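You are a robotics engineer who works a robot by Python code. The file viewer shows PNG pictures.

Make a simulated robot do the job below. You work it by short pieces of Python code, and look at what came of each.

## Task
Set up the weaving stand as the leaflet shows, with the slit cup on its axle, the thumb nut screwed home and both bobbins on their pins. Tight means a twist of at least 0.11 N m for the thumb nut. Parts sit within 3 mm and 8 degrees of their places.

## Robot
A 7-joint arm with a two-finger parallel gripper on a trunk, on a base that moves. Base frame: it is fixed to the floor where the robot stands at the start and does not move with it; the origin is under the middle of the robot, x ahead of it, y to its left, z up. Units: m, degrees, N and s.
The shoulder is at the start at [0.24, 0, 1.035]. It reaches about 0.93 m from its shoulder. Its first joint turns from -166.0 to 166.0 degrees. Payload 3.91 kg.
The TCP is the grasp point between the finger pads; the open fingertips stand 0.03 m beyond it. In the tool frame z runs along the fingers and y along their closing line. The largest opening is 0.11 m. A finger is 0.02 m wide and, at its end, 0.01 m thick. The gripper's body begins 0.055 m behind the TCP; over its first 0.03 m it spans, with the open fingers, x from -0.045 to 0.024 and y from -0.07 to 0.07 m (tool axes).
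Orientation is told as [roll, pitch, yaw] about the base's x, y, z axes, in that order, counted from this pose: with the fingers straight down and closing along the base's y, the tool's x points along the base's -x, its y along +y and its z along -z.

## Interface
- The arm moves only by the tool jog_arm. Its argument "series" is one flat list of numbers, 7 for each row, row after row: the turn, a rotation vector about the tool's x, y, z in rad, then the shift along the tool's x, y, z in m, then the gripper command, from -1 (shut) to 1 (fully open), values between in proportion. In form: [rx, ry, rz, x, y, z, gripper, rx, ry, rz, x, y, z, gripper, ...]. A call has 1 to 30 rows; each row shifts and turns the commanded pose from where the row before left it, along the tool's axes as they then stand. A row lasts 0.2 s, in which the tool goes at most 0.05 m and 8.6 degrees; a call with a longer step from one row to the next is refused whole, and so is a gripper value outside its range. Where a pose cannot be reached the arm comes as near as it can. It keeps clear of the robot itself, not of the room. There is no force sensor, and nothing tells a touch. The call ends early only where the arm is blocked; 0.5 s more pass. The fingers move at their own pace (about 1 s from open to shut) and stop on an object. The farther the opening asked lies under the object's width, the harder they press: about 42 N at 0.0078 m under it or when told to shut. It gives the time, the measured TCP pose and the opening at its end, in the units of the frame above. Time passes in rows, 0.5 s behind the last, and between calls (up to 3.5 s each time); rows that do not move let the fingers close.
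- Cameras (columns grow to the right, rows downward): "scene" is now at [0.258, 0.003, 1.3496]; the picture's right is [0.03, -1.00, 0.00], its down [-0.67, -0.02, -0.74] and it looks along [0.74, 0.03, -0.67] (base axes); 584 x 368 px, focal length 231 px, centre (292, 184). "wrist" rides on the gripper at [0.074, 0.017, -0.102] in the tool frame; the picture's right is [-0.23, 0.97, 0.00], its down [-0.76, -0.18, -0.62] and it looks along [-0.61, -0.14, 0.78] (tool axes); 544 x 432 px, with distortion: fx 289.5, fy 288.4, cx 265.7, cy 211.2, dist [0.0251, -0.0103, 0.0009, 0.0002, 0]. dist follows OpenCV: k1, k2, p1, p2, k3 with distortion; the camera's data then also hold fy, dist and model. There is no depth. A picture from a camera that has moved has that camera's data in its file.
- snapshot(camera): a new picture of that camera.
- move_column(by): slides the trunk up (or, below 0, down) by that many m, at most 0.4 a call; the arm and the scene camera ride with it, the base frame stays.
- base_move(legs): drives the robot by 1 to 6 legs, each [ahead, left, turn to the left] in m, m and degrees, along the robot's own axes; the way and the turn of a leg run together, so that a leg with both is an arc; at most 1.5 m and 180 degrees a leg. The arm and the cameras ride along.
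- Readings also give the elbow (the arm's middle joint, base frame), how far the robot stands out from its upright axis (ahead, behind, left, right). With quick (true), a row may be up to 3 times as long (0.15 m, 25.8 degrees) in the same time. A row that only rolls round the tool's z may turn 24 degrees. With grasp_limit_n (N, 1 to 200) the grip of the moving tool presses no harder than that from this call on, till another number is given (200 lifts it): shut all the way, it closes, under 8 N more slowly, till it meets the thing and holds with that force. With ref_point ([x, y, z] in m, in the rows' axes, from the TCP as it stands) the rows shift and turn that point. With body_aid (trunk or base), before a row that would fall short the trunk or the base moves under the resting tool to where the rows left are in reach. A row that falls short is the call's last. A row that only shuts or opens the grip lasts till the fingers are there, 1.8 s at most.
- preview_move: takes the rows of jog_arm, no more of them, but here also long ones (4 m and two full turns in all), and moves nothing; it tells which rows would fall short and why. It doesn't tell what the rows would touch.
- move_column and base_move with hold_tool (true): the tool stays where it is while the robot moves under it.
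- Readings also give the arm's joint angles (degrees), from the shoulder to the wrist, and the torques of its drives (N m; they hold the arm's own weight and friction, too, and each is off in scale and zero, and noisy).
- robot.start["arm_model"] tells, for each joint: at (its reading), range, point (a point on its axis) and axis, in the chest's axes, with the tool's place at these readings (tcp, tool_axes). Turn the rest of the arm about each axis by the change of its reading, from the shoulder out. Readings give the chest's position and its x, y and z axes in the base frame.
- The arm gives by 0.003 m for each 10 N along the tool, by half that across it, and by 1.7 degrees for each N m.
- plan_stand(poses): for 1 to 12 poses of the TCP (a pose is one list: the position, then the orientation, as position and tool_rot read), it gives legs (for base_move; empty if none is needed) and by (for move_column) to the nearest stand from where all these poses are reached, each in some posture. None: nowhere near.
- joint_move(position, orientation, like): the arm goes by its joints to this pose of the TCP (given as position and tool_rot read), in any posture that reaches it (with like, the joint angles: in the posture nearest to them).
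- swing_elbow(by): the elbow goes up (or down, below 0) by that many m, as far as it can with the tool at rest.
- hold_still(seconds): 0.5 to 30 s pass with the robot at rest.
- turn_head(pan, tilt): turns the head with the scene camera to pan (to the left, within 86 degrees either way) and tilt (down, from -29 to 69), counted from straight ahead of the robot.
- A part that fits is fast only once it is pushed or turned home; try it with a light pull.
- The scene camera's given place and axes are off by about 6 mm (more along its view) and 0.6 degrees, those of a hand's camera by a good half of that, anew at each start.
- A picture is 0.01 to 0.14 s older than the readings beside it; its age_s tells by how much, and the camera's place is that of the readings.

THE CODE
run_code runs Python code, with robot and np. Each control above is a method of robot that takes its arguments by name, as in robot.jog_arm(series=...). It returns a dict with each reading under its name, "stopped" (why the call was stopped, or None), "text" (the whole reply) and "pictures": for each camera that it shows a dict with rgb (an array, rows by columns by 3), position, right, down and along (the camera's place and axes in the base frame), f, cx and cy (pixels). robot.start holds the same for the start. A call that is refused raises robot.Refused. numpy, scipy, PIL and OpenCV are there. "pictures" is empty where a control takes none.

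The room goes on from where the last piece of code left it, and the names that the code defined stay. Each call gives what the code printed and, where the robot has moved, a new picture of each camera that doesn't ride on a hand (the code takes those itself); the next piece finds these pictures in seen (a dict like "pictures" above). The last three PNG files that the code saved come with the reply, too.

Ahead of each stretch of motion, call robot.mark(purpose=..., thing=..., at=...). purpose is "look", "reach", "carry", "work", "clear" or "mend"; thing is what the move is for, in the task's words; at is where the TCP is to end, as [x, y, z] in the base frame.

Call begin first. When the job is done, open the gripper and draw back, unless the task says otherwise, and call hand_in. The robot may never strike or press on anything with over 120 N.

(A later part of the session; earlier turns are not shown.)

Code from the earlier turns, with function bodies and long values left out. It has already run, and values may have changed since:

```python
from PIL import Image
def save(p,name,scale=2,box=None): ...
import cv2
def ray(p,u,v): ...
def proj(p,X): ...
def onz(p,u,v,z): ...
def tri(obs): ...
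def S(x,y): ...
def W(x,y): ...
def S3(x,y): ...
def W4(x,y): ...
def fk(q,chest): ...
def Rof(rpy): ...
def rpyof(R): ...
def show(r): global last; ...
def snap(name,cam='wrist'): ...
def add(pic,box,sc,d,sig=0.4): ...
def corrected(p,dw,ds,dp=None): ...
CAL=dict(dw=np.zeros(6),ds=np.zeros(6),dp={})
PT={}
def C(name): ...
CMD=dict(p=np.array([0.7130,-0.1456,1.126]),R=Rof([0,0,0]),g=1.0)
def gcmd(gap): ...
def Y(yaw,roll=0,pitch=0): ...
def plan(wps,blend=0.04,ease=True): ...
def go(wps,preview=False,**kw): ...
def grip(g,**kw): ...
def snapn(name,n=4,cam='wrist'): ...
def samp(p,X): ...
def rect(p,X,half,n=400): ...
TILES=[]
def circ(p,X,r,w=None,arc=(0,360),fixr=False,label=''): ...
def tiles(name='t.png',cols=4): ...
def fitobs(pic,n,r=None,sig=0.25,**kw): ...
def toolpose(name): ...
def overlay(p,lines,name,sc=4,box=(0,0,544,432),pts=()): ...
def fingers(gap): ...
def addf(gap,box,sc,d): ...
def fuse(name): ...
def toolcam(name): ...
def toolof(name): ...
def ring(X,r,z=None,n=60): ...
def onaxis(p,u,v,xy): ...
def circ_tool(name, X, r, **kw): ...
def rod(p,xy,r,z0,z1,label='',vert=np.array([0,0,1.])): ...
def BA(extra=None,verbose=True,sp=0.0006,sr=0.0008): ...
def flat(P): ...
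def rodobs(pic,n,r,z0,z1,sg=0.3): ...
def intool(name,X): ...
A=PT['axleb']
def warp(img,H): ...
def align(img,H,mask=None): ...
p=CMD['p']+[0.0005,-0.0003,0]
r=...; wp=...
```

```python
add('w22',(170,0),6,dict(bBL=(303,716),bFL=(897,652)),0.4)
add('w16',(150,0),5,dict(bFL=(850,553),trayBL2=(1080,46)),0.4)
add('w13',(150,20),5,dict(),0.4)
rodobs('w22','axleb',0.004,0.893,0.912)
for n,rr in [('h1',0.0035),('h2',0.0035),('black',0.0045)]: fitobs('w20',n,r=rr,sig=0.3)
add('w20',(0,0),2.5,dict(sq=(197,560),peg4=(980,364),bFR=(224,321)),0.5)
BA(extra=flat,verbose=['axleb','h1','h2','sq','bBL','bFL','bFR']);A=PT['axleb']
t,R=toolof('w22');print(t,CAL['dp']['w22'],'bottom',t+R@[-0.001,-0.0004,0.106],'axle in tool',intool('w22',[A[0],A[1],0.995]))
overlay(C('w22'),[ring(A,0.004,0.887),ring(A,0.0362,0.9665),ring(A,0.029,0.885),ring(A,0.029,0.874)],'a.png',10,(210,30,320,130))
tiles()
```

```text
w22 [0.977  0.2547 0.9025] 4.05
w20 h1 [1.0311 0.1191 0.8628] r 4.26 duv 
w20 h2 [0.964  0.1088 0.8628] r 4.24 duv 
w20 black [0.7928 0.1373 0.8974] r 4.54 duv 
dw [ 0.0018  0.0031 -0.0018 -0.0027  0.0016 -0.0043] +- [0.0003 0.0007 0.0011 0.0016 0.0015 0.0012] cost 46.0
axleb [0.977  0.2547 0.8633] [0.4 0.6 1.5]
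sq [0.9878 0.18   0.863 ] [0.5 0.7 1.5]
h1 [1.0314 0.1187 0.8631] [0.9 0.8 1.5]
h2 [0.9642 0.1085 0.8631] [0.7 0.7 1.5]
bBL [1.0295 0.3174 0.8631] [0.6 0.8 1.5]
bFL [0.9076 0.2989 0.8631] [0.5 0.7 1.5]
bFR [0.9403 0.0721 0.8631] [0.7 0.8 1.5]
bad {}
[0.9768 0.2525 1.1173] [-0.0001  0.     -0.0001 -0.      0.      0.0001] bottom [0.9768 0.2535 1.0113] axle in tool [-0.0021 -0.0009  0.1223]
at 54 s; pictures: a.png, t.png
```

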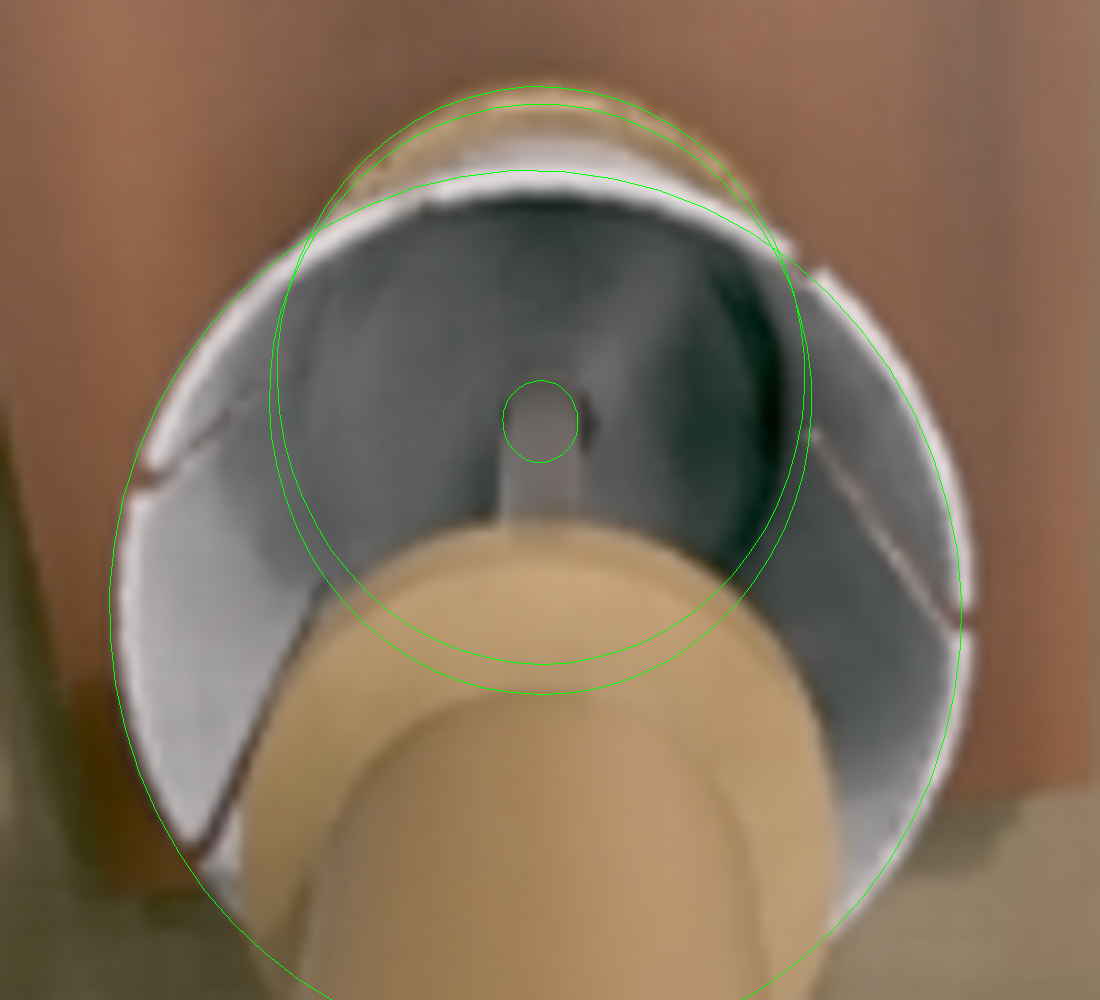

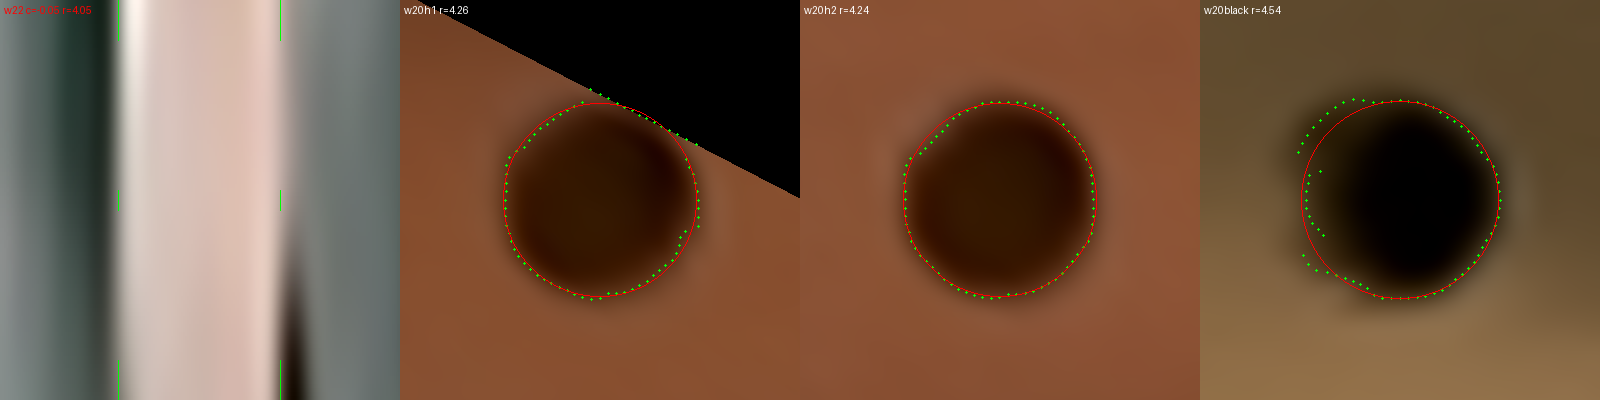

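```python
def locate(name,pts=('bBL','bFL','trayBL2'),prior=0.001):
    """refine this picture's position against known corners by template match with a reference picture"""
    pass
def match(new,ref,X,half=0.012,n=81):
    a=rect(C(ref),X,half,n).astype(np.float32).mean(2);b=rect(C(new),X,half,n).astype(np.float32).mean(2)
    M=np.eye(2,3,dtype=np.float32);cc,M=cv2.findTransformECC(a,b,M,cv2.MOTION_TRANSLATION,(3,100,1e-6),None,3)
    s=2*half/(n-1);return np.array([-M[1,2]*s,-M[0,2]*s,0]),cc
r=go([dict(p=[0.9765,0.2560,1.1055],v=0.008)])
snapn('w23');fuse('w23');t,R=toolof('w23');print(t,R)
ds=[match('w23','w22',PT[n]) for n in ('bBL','bFL')]+[match('w23','w22',np.r_[A[0],A[1]-0.036,0.9665])];print(ds)
X,rr,uv=rod(C('w23'),A[:2],0.004,0.89,0.90);print(X)
print('bottom',t+R@[-0.001,-0.0004,0.106]);overlay(C('w23'),[ring(A,0.004,0.887)],'a.png',6,(170,0,360,220));tiles()
```

```text
t 55.3 stopped None pos [0.9768, 0.2551, 1.1047] rot [0.0, -0.1, 105.0] gap 0.0289 
  q [-54.2, 104.1, 91.5, 44.2, 79.1, 98.9, 84.3] elbow [0.6341, 0.165, 1.2468] chest [0.2997, -0.0992, 1.1593] 
  tau [-1.48, 22.55, -6.18, -1.52, 0.17, -0.05, 0.05]
  rows 3 cmd [0.9765 0.256  1.1055] err mm [ 0.3 -0.9 -0.8] rot err [ 0.1   0.03 -0.  ]
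[0.9766 0.2555 1.1043] [[ 0.2608 -0.9654  0.0004]
 [-0.9654 -0.2608  0.0011]
 [-0.001  -0.0007 -1.    ]]
[(array([-0.0003,  0.0011,  0.    ]), 0.9852291625850731), (array([0.    , 0.0003, 0.    ]), 0.9210769426480422), (array([-0.0006,  0.0006,  0.    ]), 0.9918507288360543)]
[0.9762 0.2547 0.895 ]
bottom [0.9768 0.2567 0.9983]
at 55 s; pictures: scene, a.png, t.png
```

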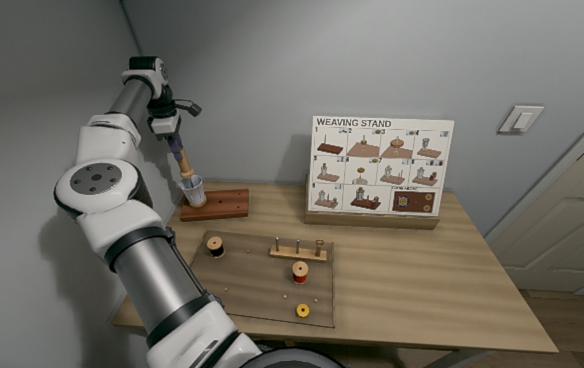

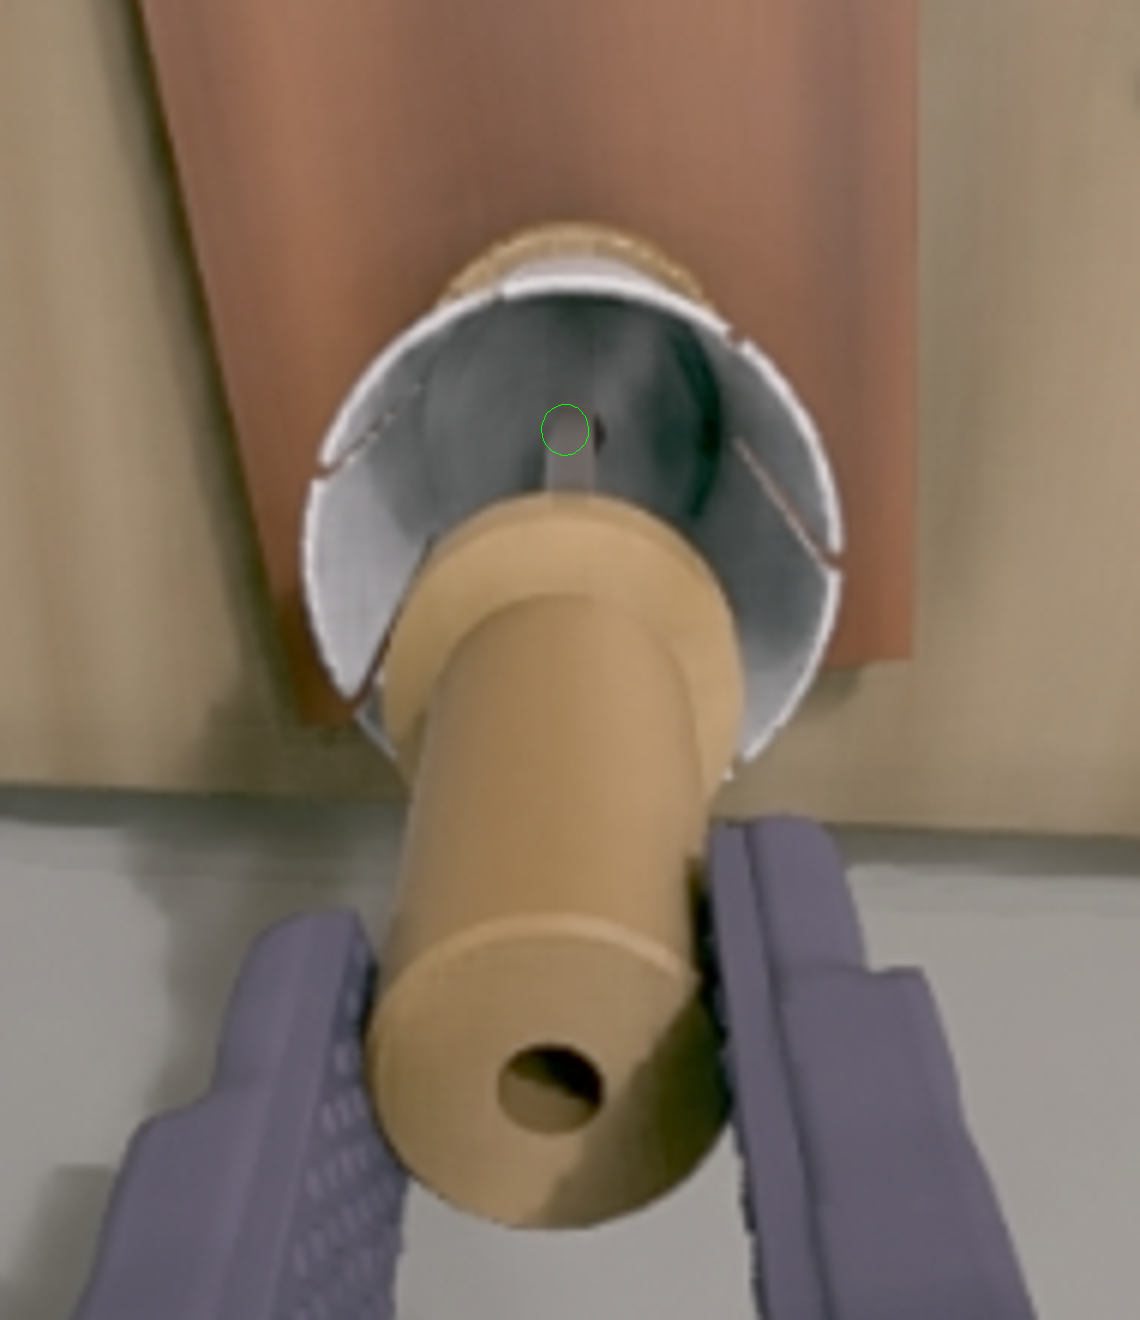

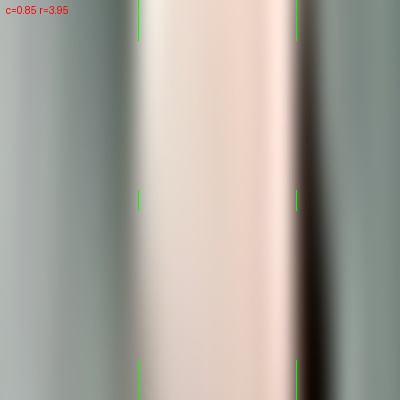

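```python
r=go([dict(p=[0.9760,0.2546,1.1045],v=0.002,b=0),dict(p=[0.9760,0.2546,1.090],v=0.005)])
snapn('w24');fuse('w24');t,R=toolof('w24');print(t)
print(circ_tool('w24',[-0.0015,-0.0006,0.014],0.0043)[:2],circ_tool('w24',[0,0,0.100],0.0212,arc=(-80,80),fixr=True,w=0.002)[:2]);TILES.clear()
overlay(C('w24'),[],'a.png',6,(170,0,360,220))
```

```text
t 56.8 stopped None pos [0.9761, 0.2528, 1.0886] rot [0.0, -0.1, 104.9] gap 0.0289 
  q [-55.0, 103.0, 91.8, 46.2, 79.4, 97.6, 83.3] elbow [0.6302, 0.1668, 1.2389] chest [0.2996, -0.0993, 1.1593] 
  tau [-1.39, 22.19, -6.46, -1.48, 0.17, -0.05, 0.04]
  rows 6 cmd [0.976  0.2546 1.09  ] err mm [ 0.1 -1.8 -1.4] rot err [ 0.1   0.03 -0.1 ]
[0.9766 0.2533 1.0881]
(array([-0.0014, -0.0006,  0.014 ]), np.float64(0.004393516694789621)) (array([0.0004, 0.0003, 0.1   ]), 0.0212)
at 57 s; pictures: scene, a.png
```

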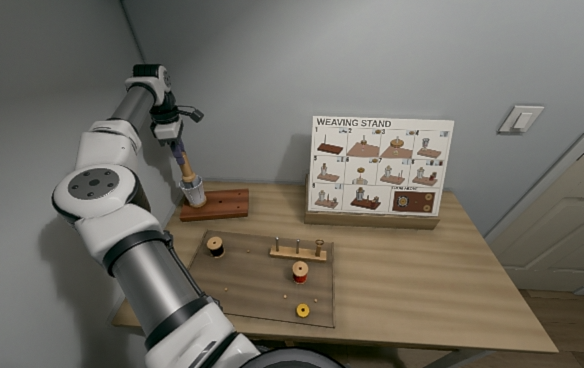

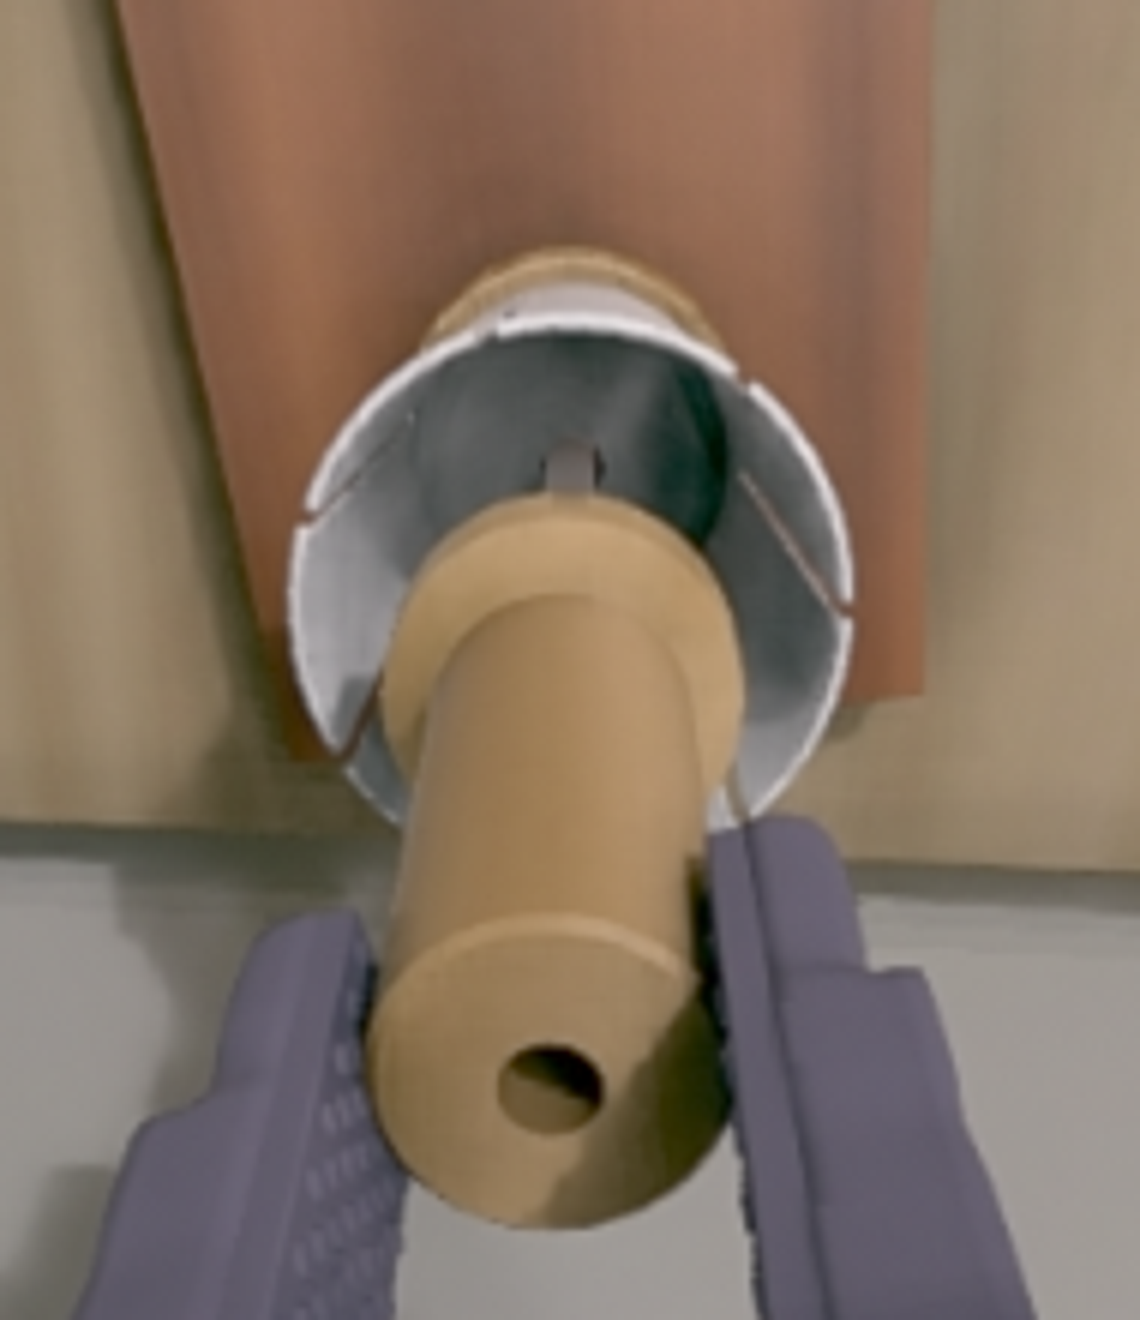

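```python
r=go([dict(p=[0.9759,0.2545,1.003],v=0.022,b=0),dict(p=[0.9759,0.2545,0.9942],v=0.006)])
snapn('w25');fuse('w25');print(toolof('w25')[0],circ_tool('w25',[-0.0015,-0.0006,0.014],0.015)[:2])
robot.mark(purpose='clear',thing='wooden sleeve',at=[0.976,0.2545,1.05])
r=grip(gcmd(0.039))
snapn('w26');fuse('w26');print(toolof('w26')[0],circ_tool('w26',[-0.0015,-0.0006,0.014],0.015)[:2]);tiles()
overlay(C('w26'),[],'a.png',6,(170,40,360,260))
```

```text
t 58.4 stopped None pos [0.9756, 0.2536, 0.996] rot [-0.1, 0.0, 105.1] gap 0.0289 
  q [-57.5, 96.1, 94.7, 52.3, 82.4, 89.9, 80.4] elbow [0.622, 0.1849, 1.1945] chest [0.2998, -0.1001, 1.1599] 
  tau [-0.5, 18.83, -5.72, -1.56, 0.22, -0.24, 0.13]
  rows 7 cmd [0.9759 0.2545 0.9942] err mm [-0.3 -0.9  1.8] rot err [ 0.03 -0.1   0.1 ]
[0.9767 0.2532 0.9957] (array([-0.0007, -0.0005,  0.014 ]), np.float64(0.015052284702099546))
t 59.3 stopped None pos [0.9766, 0.2532, 0.9935] rot [-0.2, 0.0, 105.1] gap 0.039 
  q [-57.6, 96.0, 94.8, 52.5, 82.5, 89.8, 80.3] elbow [0.6216, 0.1831, 1.1914] chest [0.3001, -0.1, 1.1597] 
  tau [-1.21, 22.44, -7.04, -1.14, 0.15, 0.01, 0.07]
  err mm [ 0.7 -1.3 -0.7]
[0.9768 0.253  0.9931] (array([-0.0024, -0.0006,  0.014 ]), np.float64(0.01544612107459317))
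at 59 s; pictures: scene, t.png, a.png
```

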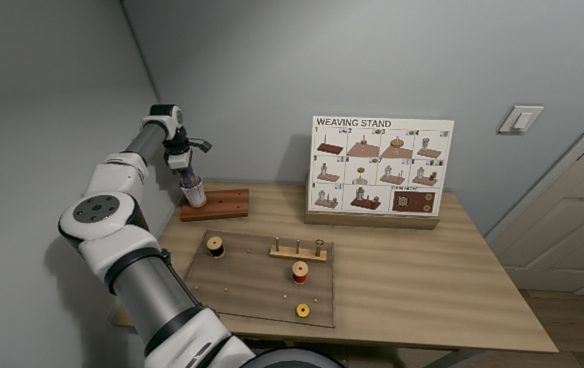

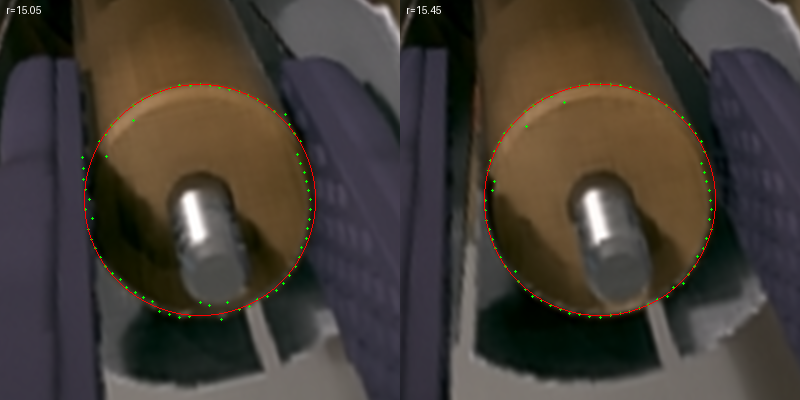

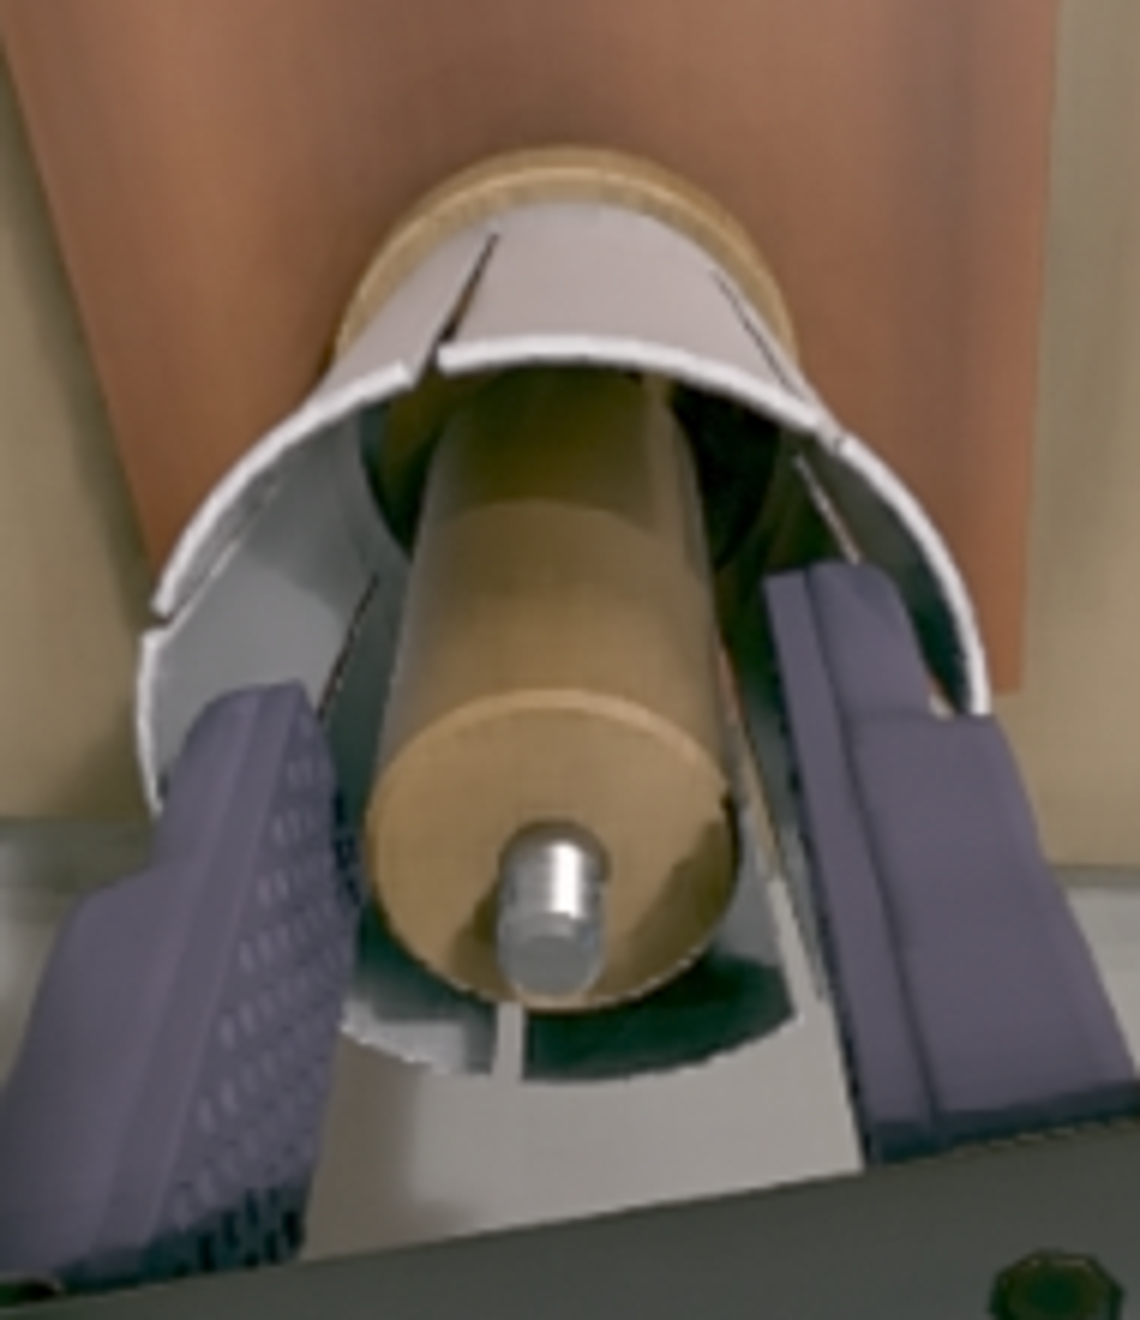

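```python
robot.mark(purpose='reach',thing='thumb nut',at=[0.633,-0.123,0.88])
wp=[dict(p=[0.9759,0.2545,1.05],b=0.025),dict(p=[0.67,-0.085,1.0],R=Y(178),g=gcmd(0.048),b=0.05),dict(p=[0.633,-0.122,0.925],R=Y(180),v=0.035)]
go(wp+[dict(p=[0.633,-0.122,0.879])],preview=True)
```

```text
17 rows would fall short: row 13, 14, 15, 16 (row 13: joint 4 at its end (1 is at the shoulder); short by 0.007 m and 1.0 degrees; the last pose is in reach with the trunk moved by -0.25 m; with body_aid the robot looks for a place from which the rows are in reach)
at 59 s; pictures: scene
```

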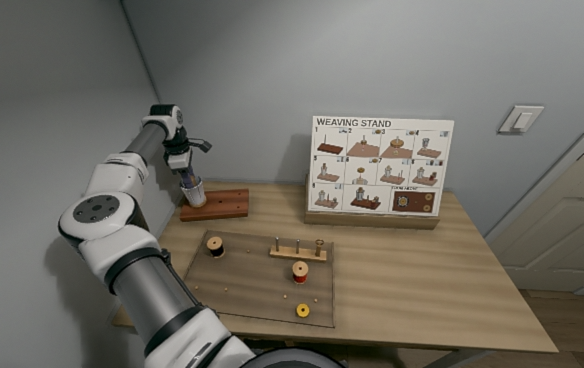

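```python
wp=[dict(p=[0.9759,0.2545,1.05],b=0.025),dict(p=[0.72,-0.085,1.01],R=Y(178),g=gcmd(0.048),b=0.05),dict(p=[0.688,-0.122,0.945],R=Y(180),v=0.035)]
go(wp,preview=True)
r=go(wp)
p0=np.array(r['position'])
if np.linalg.norm(p0-CMD['p'])<0.005:
    r=robot.base_move(legs=[[-0.055,0,0]]);show(r);print(r['text'])
    CMD['p']=CMD['p']+[-0.055,0,0]
    snapn('w27');fuse('w27');overlay(C('w27'),[],'a.png',2.5);print(toolof('w27'))
```

```text
15 rows every row is in reach
t 62.6 stopped None pos [0.6892, -0.1227, 0.9431] rot [-0.2, 0.1, 179.9] gap 0.048 
  q [-65.9, 106.4, 97.8, 143.9, 86.6, 72.4, -76.3] elbow [0.5725, 0.2028, 1.2559] chest [0.2998, -0.1012, 1.1602] 
  tau [-1.56, 10.19, -6.73, -1.0, 0.12, -0.07, 0.12]
  rows 15 cmd [ 0.688 -0.122  0.945] err mm [ 1.2 -0.7 -1.9] rot err [ 0.2 -0.1 -0.1]
t 64.1 stopped None pos [0.6335, -0.1225, 0.944] rot [-0.2, 0.1, 179.8] gap 0.048 
  q [-66.0, 106.4, 97.7, 144.0, 86.4, 72.4, -76.1] elbow [0.518, 0.2022, 1.2551] chest [0.2453, -0.0994, 1.1584] 
  tau [-1.19, 11.08, -6.69, -1.08, 0.08, 0.05, 0.09]
clock: 64.1
position: [0.6335, -0.1225, 0.944]
tool_rot: [-0.2, 0.1, 179.8]
finger_gap: 0.048
joint angles: [-66.0, 106.4, 97.7, 144.0, 86.4, 72.4, -76.1]
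joint torques: [-1.19, 11.08, -6.69, -1.08, 0.08, 0.05, 0.09]
elbow: [0.518, 0.2022, 1.2551]
trunk travel left (down, up): [-0.674, 0.008]
robot x, y, heading: [0.102, -0.098, -0.1]
stands out: [0.63, 0.34, 0.374, 0.34]
chest position: [0.2453, -0.0994, 1.1584]
chest axes: [[1.0, -0.0002, -0.0005], [0.0002, 1.0, 0.0], [0.0005, 0.0, 1.0]]
head pan, tilt: [2.0, 41.9]
(array([ 0.6337, -0.122 ,  0.9443]), array([[ 1.    , -0.0033,  0.0031],
       [-0.0033, -1.    ,  0.0031],
       [ 0.0031, -0.0031, -1.    ]]))
at 64 s; pictures: scene, a.png
```

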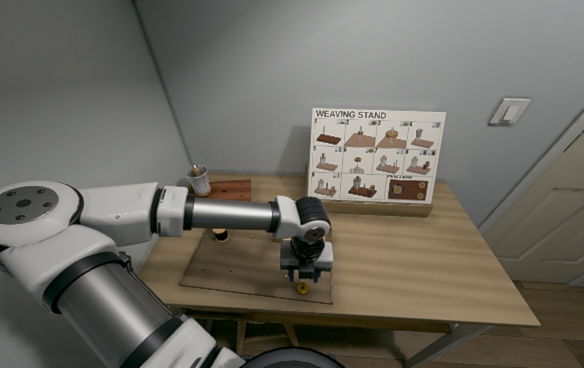

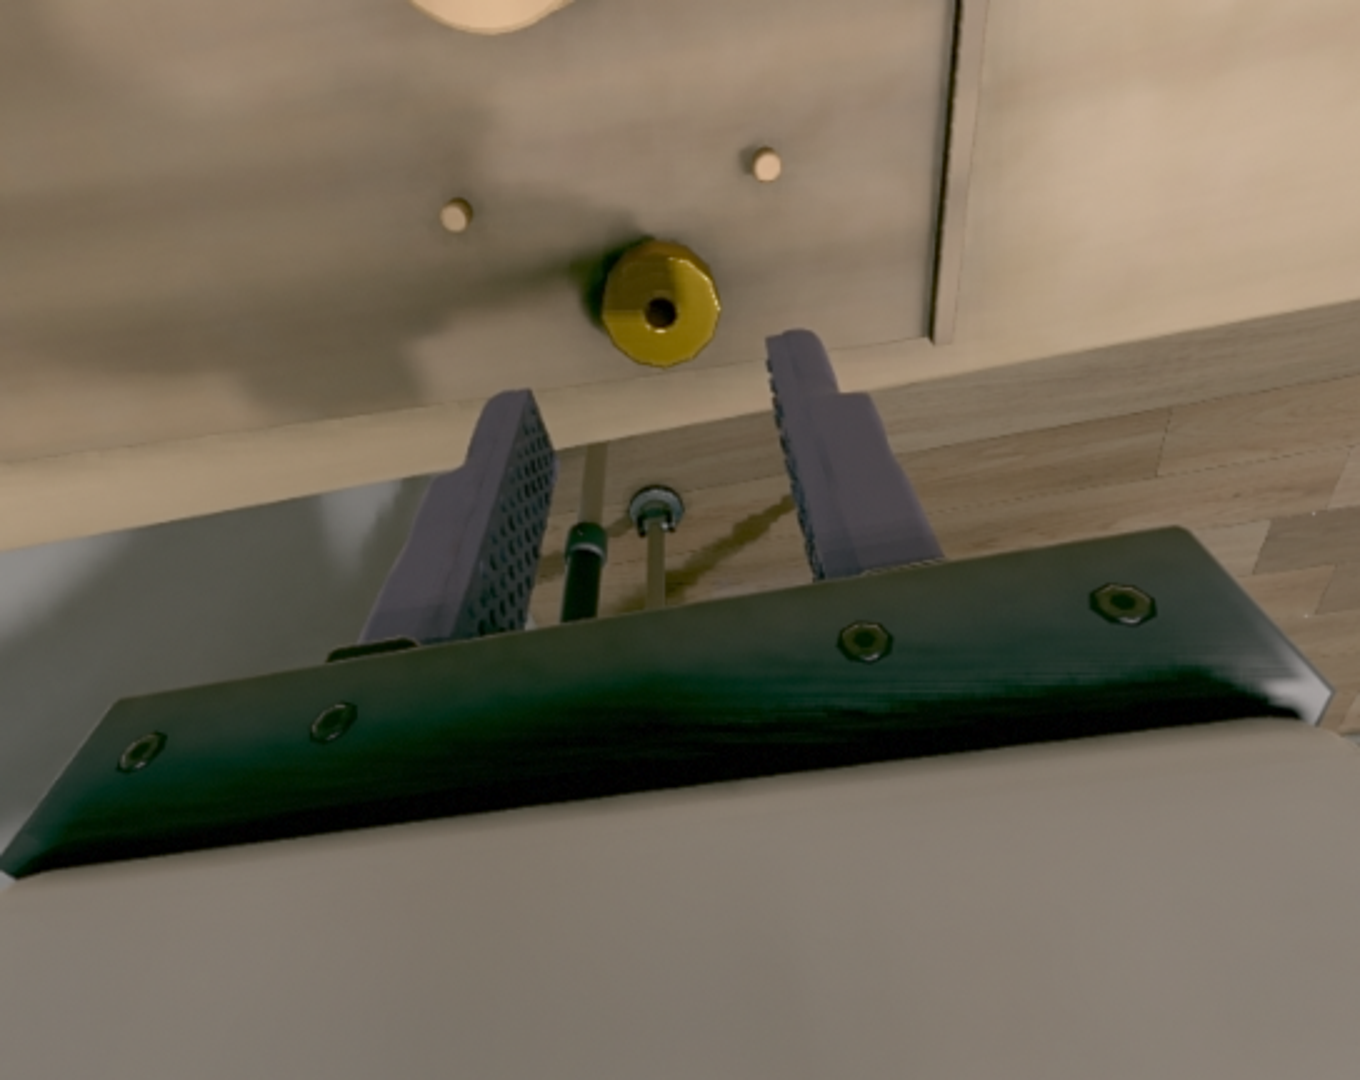

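```python
fitobs('w27','nut',r=0.0042)
add('w27',(0,0),2.5,dict(peg1=(455,217),peg2=(767,166)),0.4)
BA(extra=flat,verbose=['nut','peg1','peg2']);N=PT['nut']
print(toolof('w27'),intool('w27',N))
im=Image.fromarray(np.clip(255*(rect(C('w27'),N,0.025,1000)/255.)**0.7,0,255).astype(np.uint8));im.save('a.png');TILES.clear()
# wall: foot of the left wall on the floor, and the corner of the walls
for n,pts in [('w2',[(1000,298),(1340,311)]),('w9',[(1105,392),(1350,478)]),('w14',[(1070,205),(1350,90)]),('w20',[(1235,335),(1350,338)])]:
    print(n,[onz(C(n),(x+.5)/2.5-.5,(y+.5)/2.5-.5,0.09) for x,y in pts])
def W25(n,x,y): return (C(n),(x+.5)/2.5-.5,(y+.5)/2.5-.5)
def vline(obs):
    Am=[];b=[]
    for p,u,v in obs:
        o,d=ray(p,u,v);nn=np.array([-d[1],d[0]]);nn/=np.linalg.norm(nn);Am.append(nn);b.append(nn@o[:2])
    return np.linalg.lstsq(np.array(Am),np.array(b),rcond=None)[0]
print('corner',vline([W25('w5',20,735),W25('w5',140,597),(C('s0'),555/3,0),(C('s0'),600/3,200/3),(C('s2'),121,0),(C('s13'),126,2)]))
print('table left edge',[onz(*W25('w5',x,y),0.844) for x,y in [(266,438),(1292,475)]])
```

```text
w27 nut [ 0.6328 -0.1221  0.8618] r 4.38 duv 
dw [ 0.0019  0.0032 -0.0021 -0.0022  0.0009 -0.0036] +- [0.0003 0.0007 0.0011 0.0016 0.0014 0.0011] cost 47.7
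peg2 [ 0.661  -0.1557  0.854 ] [0.5 0.5 1.7]
peg1 [ 0.667  -0.0759  0.8533] [0.5 0.5 1.6]
nut [ 0.6335 -0.1225  0.8619] [0.5 0.4 1.5]
bad {}
(array([ 0.6343, -0.1223,  0.9443]), array([[ 1.    , -0.0033,  0.0032],
       [-0.0033, -1.    ,  0.003 ],
       [ 0.0032, -0.003 , -1.    ]])) [-0.0011  0.0004  0.0823]
w2 [array([0.2155, 0.3812, 0.09  ]), array([-0.2845,  0.3871,  0.09  ])]
w9 [array([-0.0025,  0.3845,  0.09  ]), array([-0.4535,  0.4005,  0.09  ])]
w14 [array([0.3092, 0.3861, 0.09  ]), array([-0.0002,  0.385 ,  0.09  ])]
w20 [array([-0.039 ,  0.3804,  0.09  ]), array([-0.2054,  0.3791,  0.09  ])]
corner [1.1515 0.3626]
table left edge [array([1.1274, 0.3388, 0.844 ]), array([0.598 , 0.3452, 0.844 ])]
at 64 s; pictures: a.png
```

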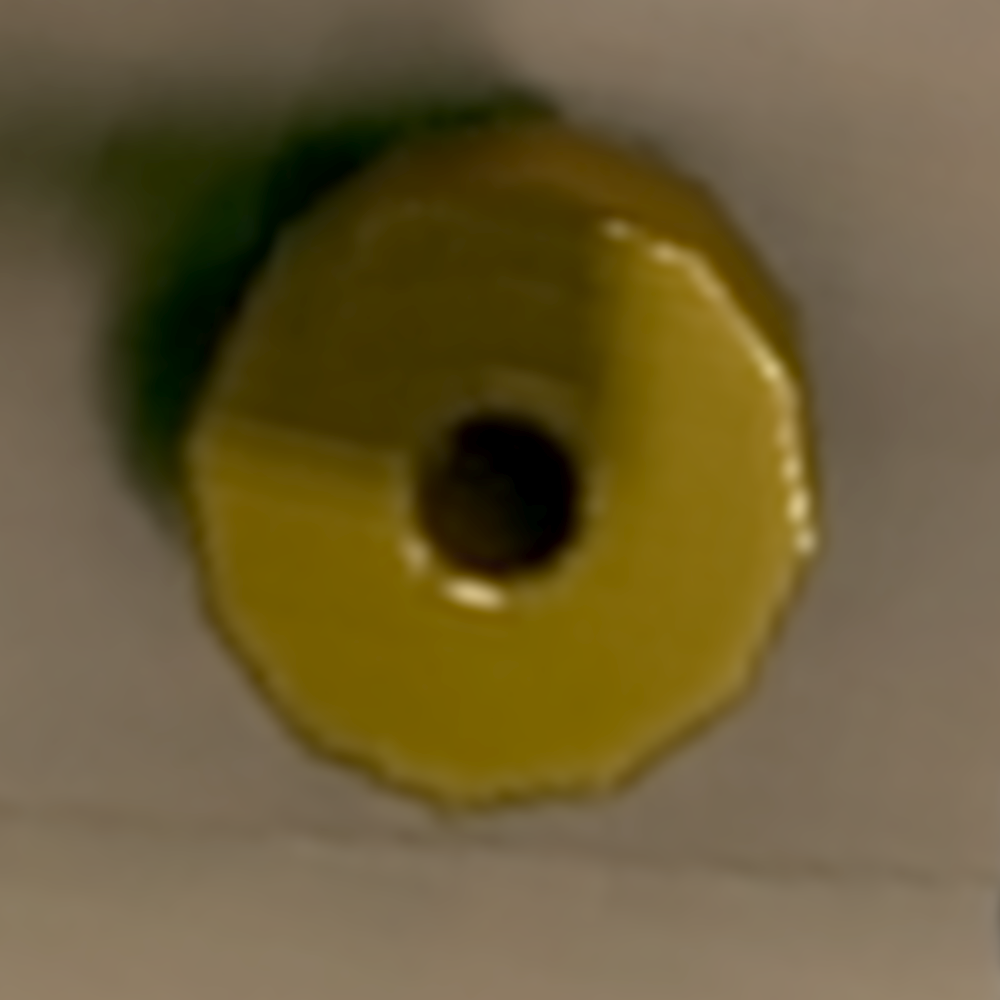

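```python
t,R=toolof('w27');d=N-(t+R@[0,0,0.025]);print(d)
p=CMD['p']+[d[0],d[1],0];p[2]=0.8808
r=go([dict(p=p,R=Y(186),v=0.025)])
r=grip(-1,grasp_limit_n=15)
snapn('w28');fuse('w28');print(toolof('w28'))
print(circ_tool('w28',[0,0,0.018],0.0043)[:2],circ_tool('w28',[0,0,0.018],0.0157)[:2]);tiles()
overlay(toolcam('w28'),[ring([0,0,0.018],0.0157),ring([0,0,0.032],0.0157)],'a.png',8,(205,110,325,220))
```

```text
[-0.0009 -0.0002 -0.0574]
t 65.2 stopped None pos [0.6325, -0.1222, 0.8791] rot [-0.2, -0.1, -174.2] gap 0.048 
  q [-62.4, 101.3, 109.8, 142.3, 98.7, 69.2, -85.4] elbow [0.5383, 0.1992, 1.216] chest [0.2449, -0.1003, 1.1599] 
  tau [-1.07, 11.39, -6.68, 0.35, 0.21, -0.06, 0.09]
  rows 4 cmd [ 0.6321 -0.1222  0.8808] err mm [ 0.4  0.  -1.7] rot err [ 0.19  0.12 -0.2 ]
t 67.2 stopped None pos [0.6332, -0.1228, 0.8798] rot [-0.1, -0.1, -174.2] gap 0.0308 
  q [-62.5, 101.4, 109.7, 142.3, 98.6, 69.2, -85.3] elbow [0.5405, 0.1998, 1.2183] chest [0.2449, -0.1003, 1.1599] 
  tau [-0.97, 11.27, -6.53, 0.26, 0.2, -0.04, 0.07]
  err mm [ 1.1 -0.6 -1. ]
(array([ 0.6322, -0.1224,  0.8795]), array([[ 0.9949,  0.1008, -0.0002],
       [ 0.1008, -0.9949,  0.0047],
       [ 0.0002, -0.0047, -1.    ]]))
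(array([ 0.0003, -0.0004,  0.018 ]), np.float64(0.004099343915687201)) (array([ 0.0007, -0.0003,  0.018 ]), np.float64(0.015602755596833792))
at 67 s; pictures: scene, t.png, a.png
```

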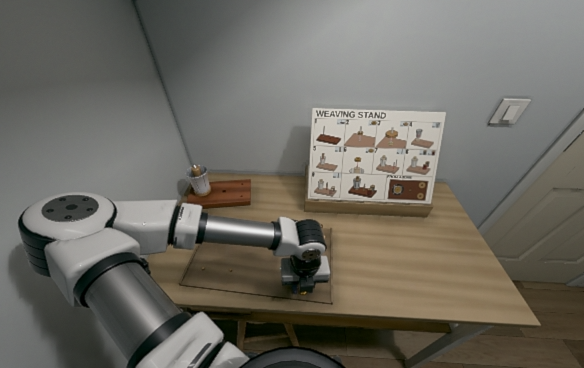

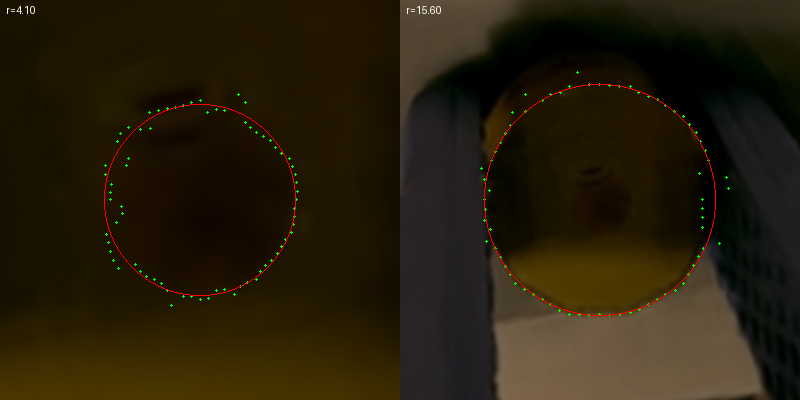

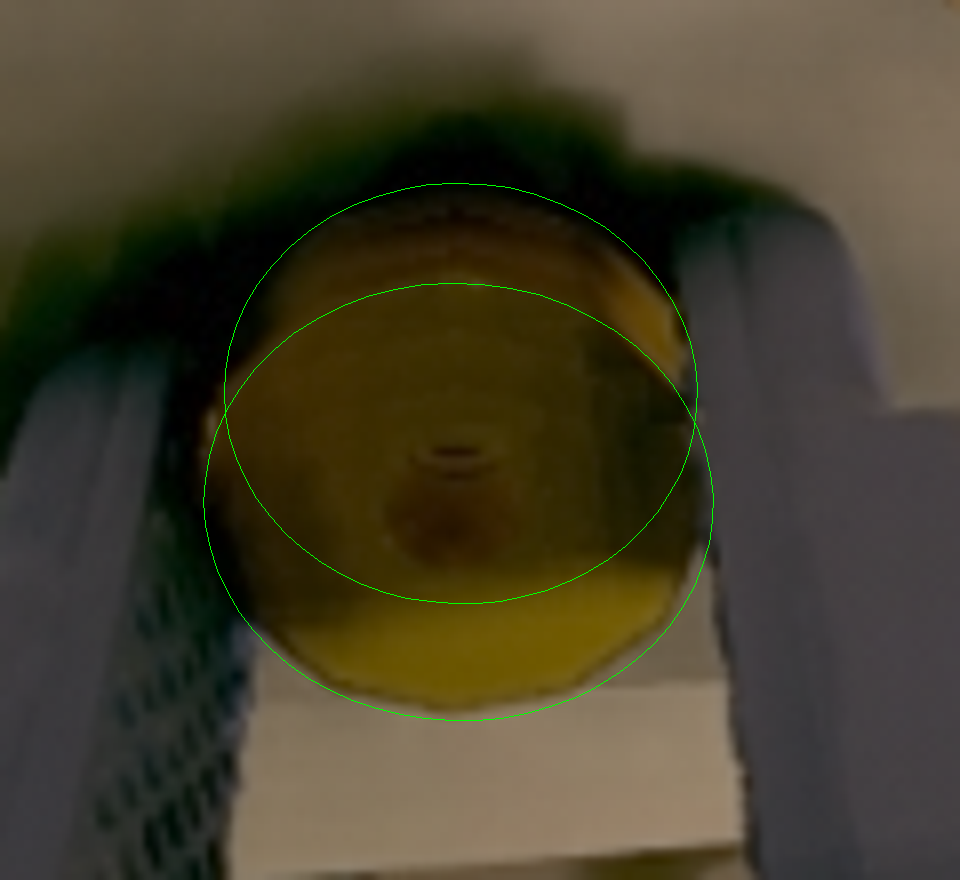

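```python
robot.mark(purpose='carry',thing='thumb nut',at=[0.977,0.255,1.02])
r=go([dict(p=[p[0],p[1],0.92],b=0.02),dict(p=[p[0]+0.02,p[1]+0.02,1.0])])
r=robot.base_move(legs=[[0.07,0,0]]);show(r);CMD['p']=CMD['p']+[0.07,0,0];print('err',np.array(r['position'])-CMD['p'])
wp=[dict(p=[0.93,0.20,1.06],R=Y(225),b=0.04),dict(p=[0.9762,0.2548,1.045],R=Y(228),v=0.022)]
go(wp+[dict(p=[0.9762,0.2548,1.02]),dict(R=Y(130))],preview=True)
r=go(wp);print(r['text'])
snapn('w29');fuse('w29');t,R=toolof('w29');print(t,R);overlay(C('w29'),[ring(A,0.015,0.9825),ring(A,0.0362,0.9665)],'a.png',6,(170,20,360,240))
print(circ_tool('w29',[0,0,0.018],0.0043)[:2],circ_tool('w29',[0,0,0.018],0.0157)[:2])
print(circ(C('w29'),[A[0],A[1],0.9665],0.0362,w=0.002)[:2],circ(C('w29'),[A[0],A[1],0.9825],0.0148,w=0.002,arc=(-20,90),fixr=True)[:2]);tiles()
```

```text
t 68.6 stopped None pos [0.6526, -0.1021, 0.9992] rot [0.0, 0.1, -174.2] gap 0.0307 
  q [-71.1, 107.7, 87.6, 140.2, 76.8, 78.0, -73.9] elbow [0.4883, 0.2131, 1.2715] chest [0.2445, -0.1004, 1.161] 
  tau [-1.04, 10.55, -7.08, -2.56, 0.1, 0.08, 0.11]
  rows 5 cmd [ 0.6521 -0.1022  1.    ] err mm [ 0.5  0.1 -0.8] rot err [ 0.01 -0.1  -0.2 ]
t 69.9 stopped None pos [0.7235, -0.1032, 1.0001] rot [0.0, 0.0, -174.1] gap 0.0307 
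  q [-71.0, 107.8, 87.7, 140.2, 76.8, 78.0, -74.0] elbow [0.5604, 0.213, 1.2715] chest [0.3145, -0.1011, 1.1622] 
  tau [-1.0, 10.59, -7.05, -2.44, 0.12, 0.0, 0.11]
err [ 0.0014 -0.001   0.0001]
26 rows every row is in reach
t 73.1 stopped None pos [0.9777, 0.2538, 1.0448] rot [0.0, 0.1, -132.4] gap 0.0307 
  q [-59.6, 102.7, 97.9, 55.1, 75.2, 90.9, -42.4] elbow [0.623, 0.1861, 1.2343] chest [0.3143, -0.1011, 1.1623] 
  tau [-1.56, 22.69, -7.19, -2.25, 0.27, -0.1, 0.04]
  rows 14 cmd [0.9762 0.2548 1.045 ] err mm [ 1.5 -1.  -0.2] rot err [ 0.07 -0.07 -0.4 ]
clock: 73.1
position: [0.9777, 0.2538, 1.0448]
tool_rot: [0.0, 0.1, -132.4]
finger_gap: 0.0307
joint angles: [-59.6, 102.7, 97.9, 55.1, 75.2, 90.9, -42.4]
joint torques: [-1.56, 22.69, -7.19, -2.25, 0.27, -0.1, 0.04]
elbow: [0.623, 0.1861, 1.2343]
joints allow a turn about the tool's z of: [210.0, -130.0]
trunk travel left (down, up): [-0.676, 0.007]
robot x, y, heading: [0.1769, -0.0982, -0.0]
stands out: [0.892, 0.34, 0.418, 0.34]
chest position: [0.3143, -0.1011, 1.1623]
chest axes: [[1.0, -0.0002, -0.0002], [0.0002, 1.0, 0.0], [0.0002, 0.0, 1.0]]
head pan, tilt: [2.0, 41.9]
[0.978  0.2538 1.0447] [[ 0.6736  0.7391  0.0001]
 [ 0.7391 -0.6736  0.002 ]
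 [ 0.0015 -0.0013 -1.    ]]
(array([ 0.0007, -0.0001,  0.018 ]), np.float64(0.004772579212184185)) (array([ 0.0007, -0.0001,  0.018 ]), np.float64(0.014955502072683738))
(array([0.975 , 0.2539, 0.9665]), np.float64(0.035427768684841814)) (array([0.9747, 0.2536, 0.9825]), 0.0148)
at 73 s; pictures: scene, a.png, t.png
```

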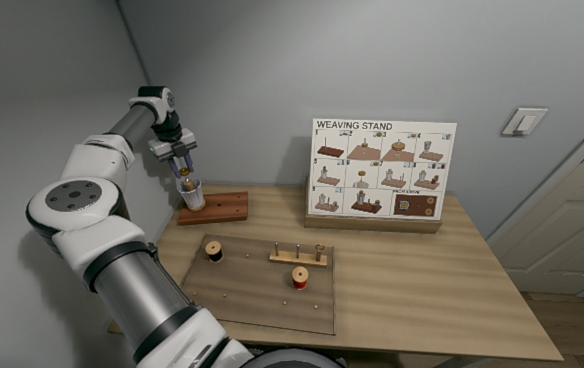

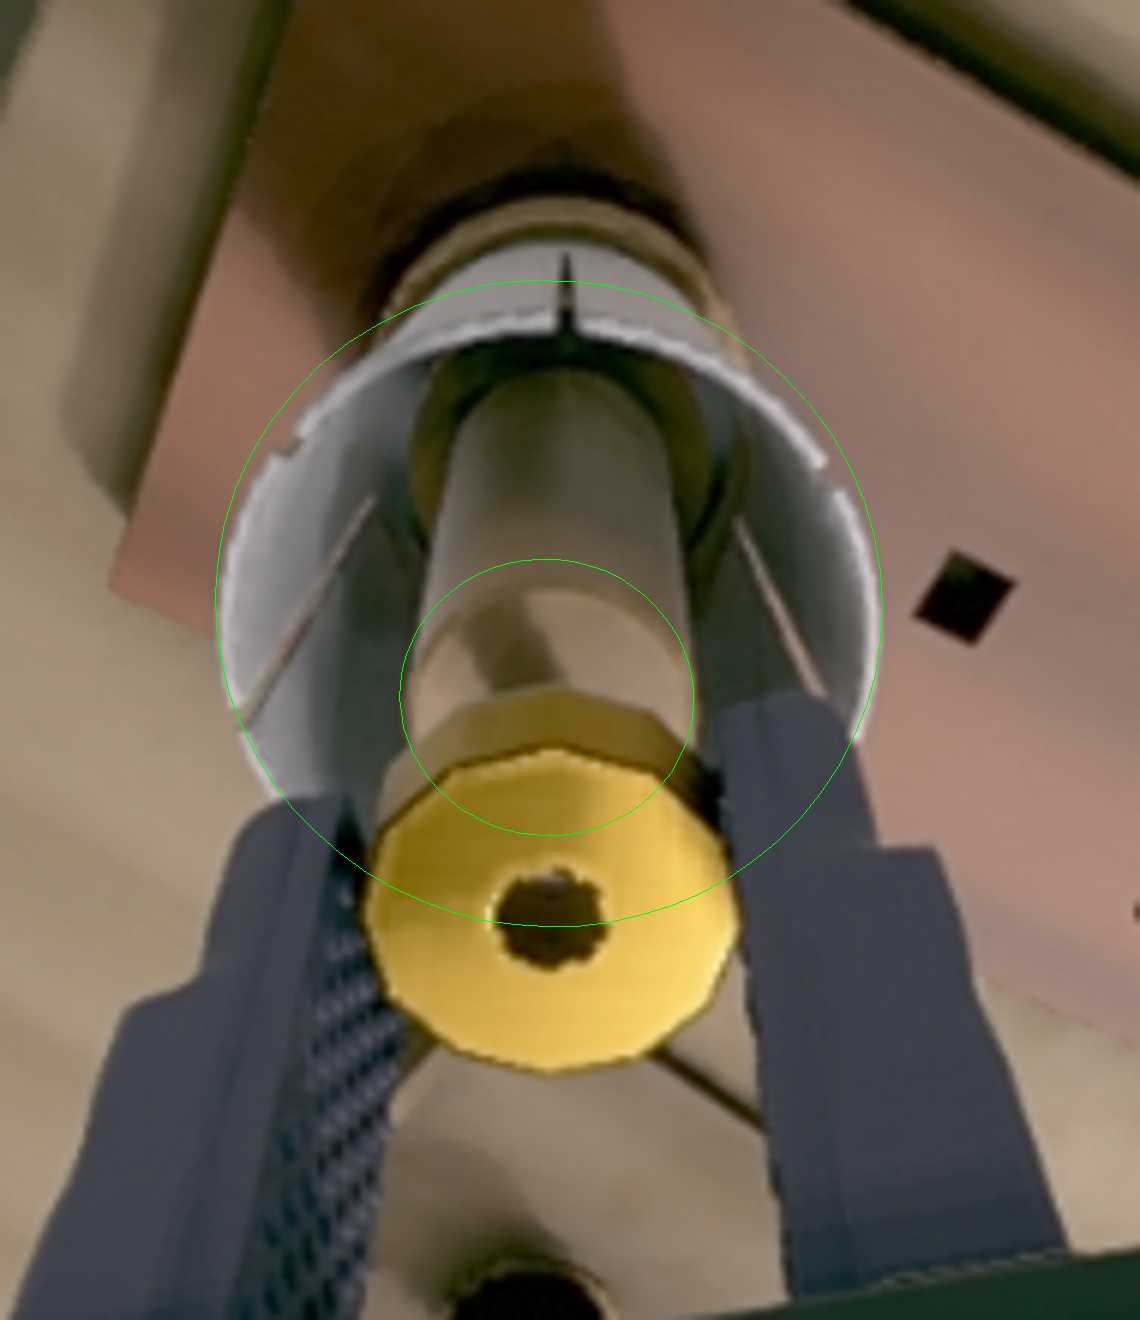

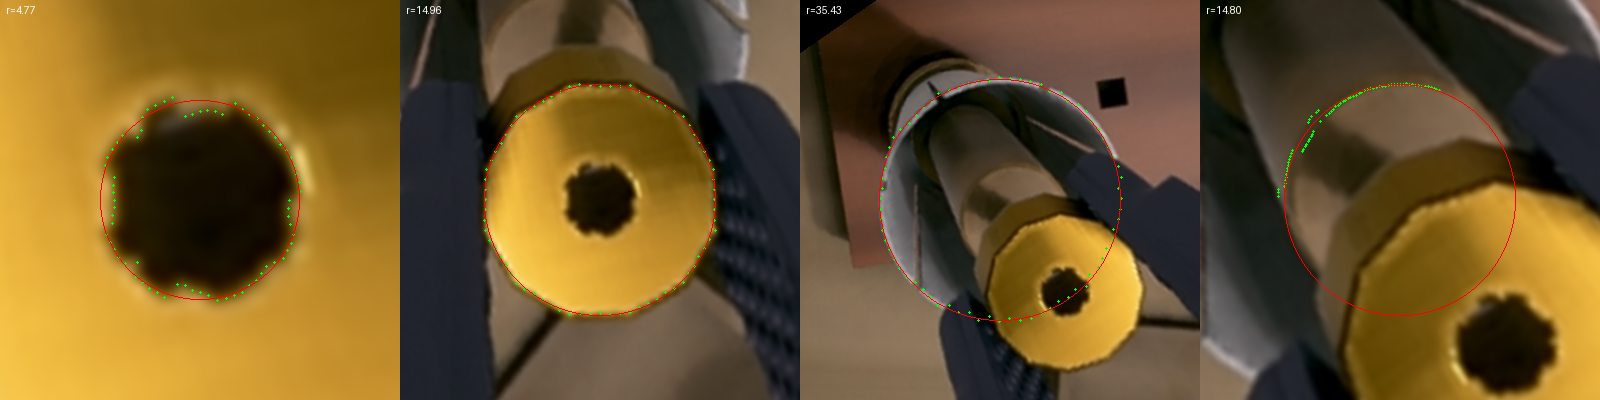

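```python
overlay(C('w29'),[],'a.png',3.2,(20,0,544,280),pts=[PT[n] for n in ['sq','h1','h2','bFL','bFR','bBR','bBL','black','trayBL2']])
X=[A[0]-0.002,A[1]-0.001,0.9665]
Image.fromarray(np.clip(255*(rect(C('w29'),X,0.045,900)/255.)**0.7,0,255).astype(np.uint8)).save('b.png')
Image.fromarray(np.clip(255*(rect(C('w24'),[A[0],A[1],0.9665],0.045,900)/255.)**0.7,0,255).astype(np.uint8)).save('c.png')
```

```text
at 73 s; pictures: a.png, b.png, c.png
```

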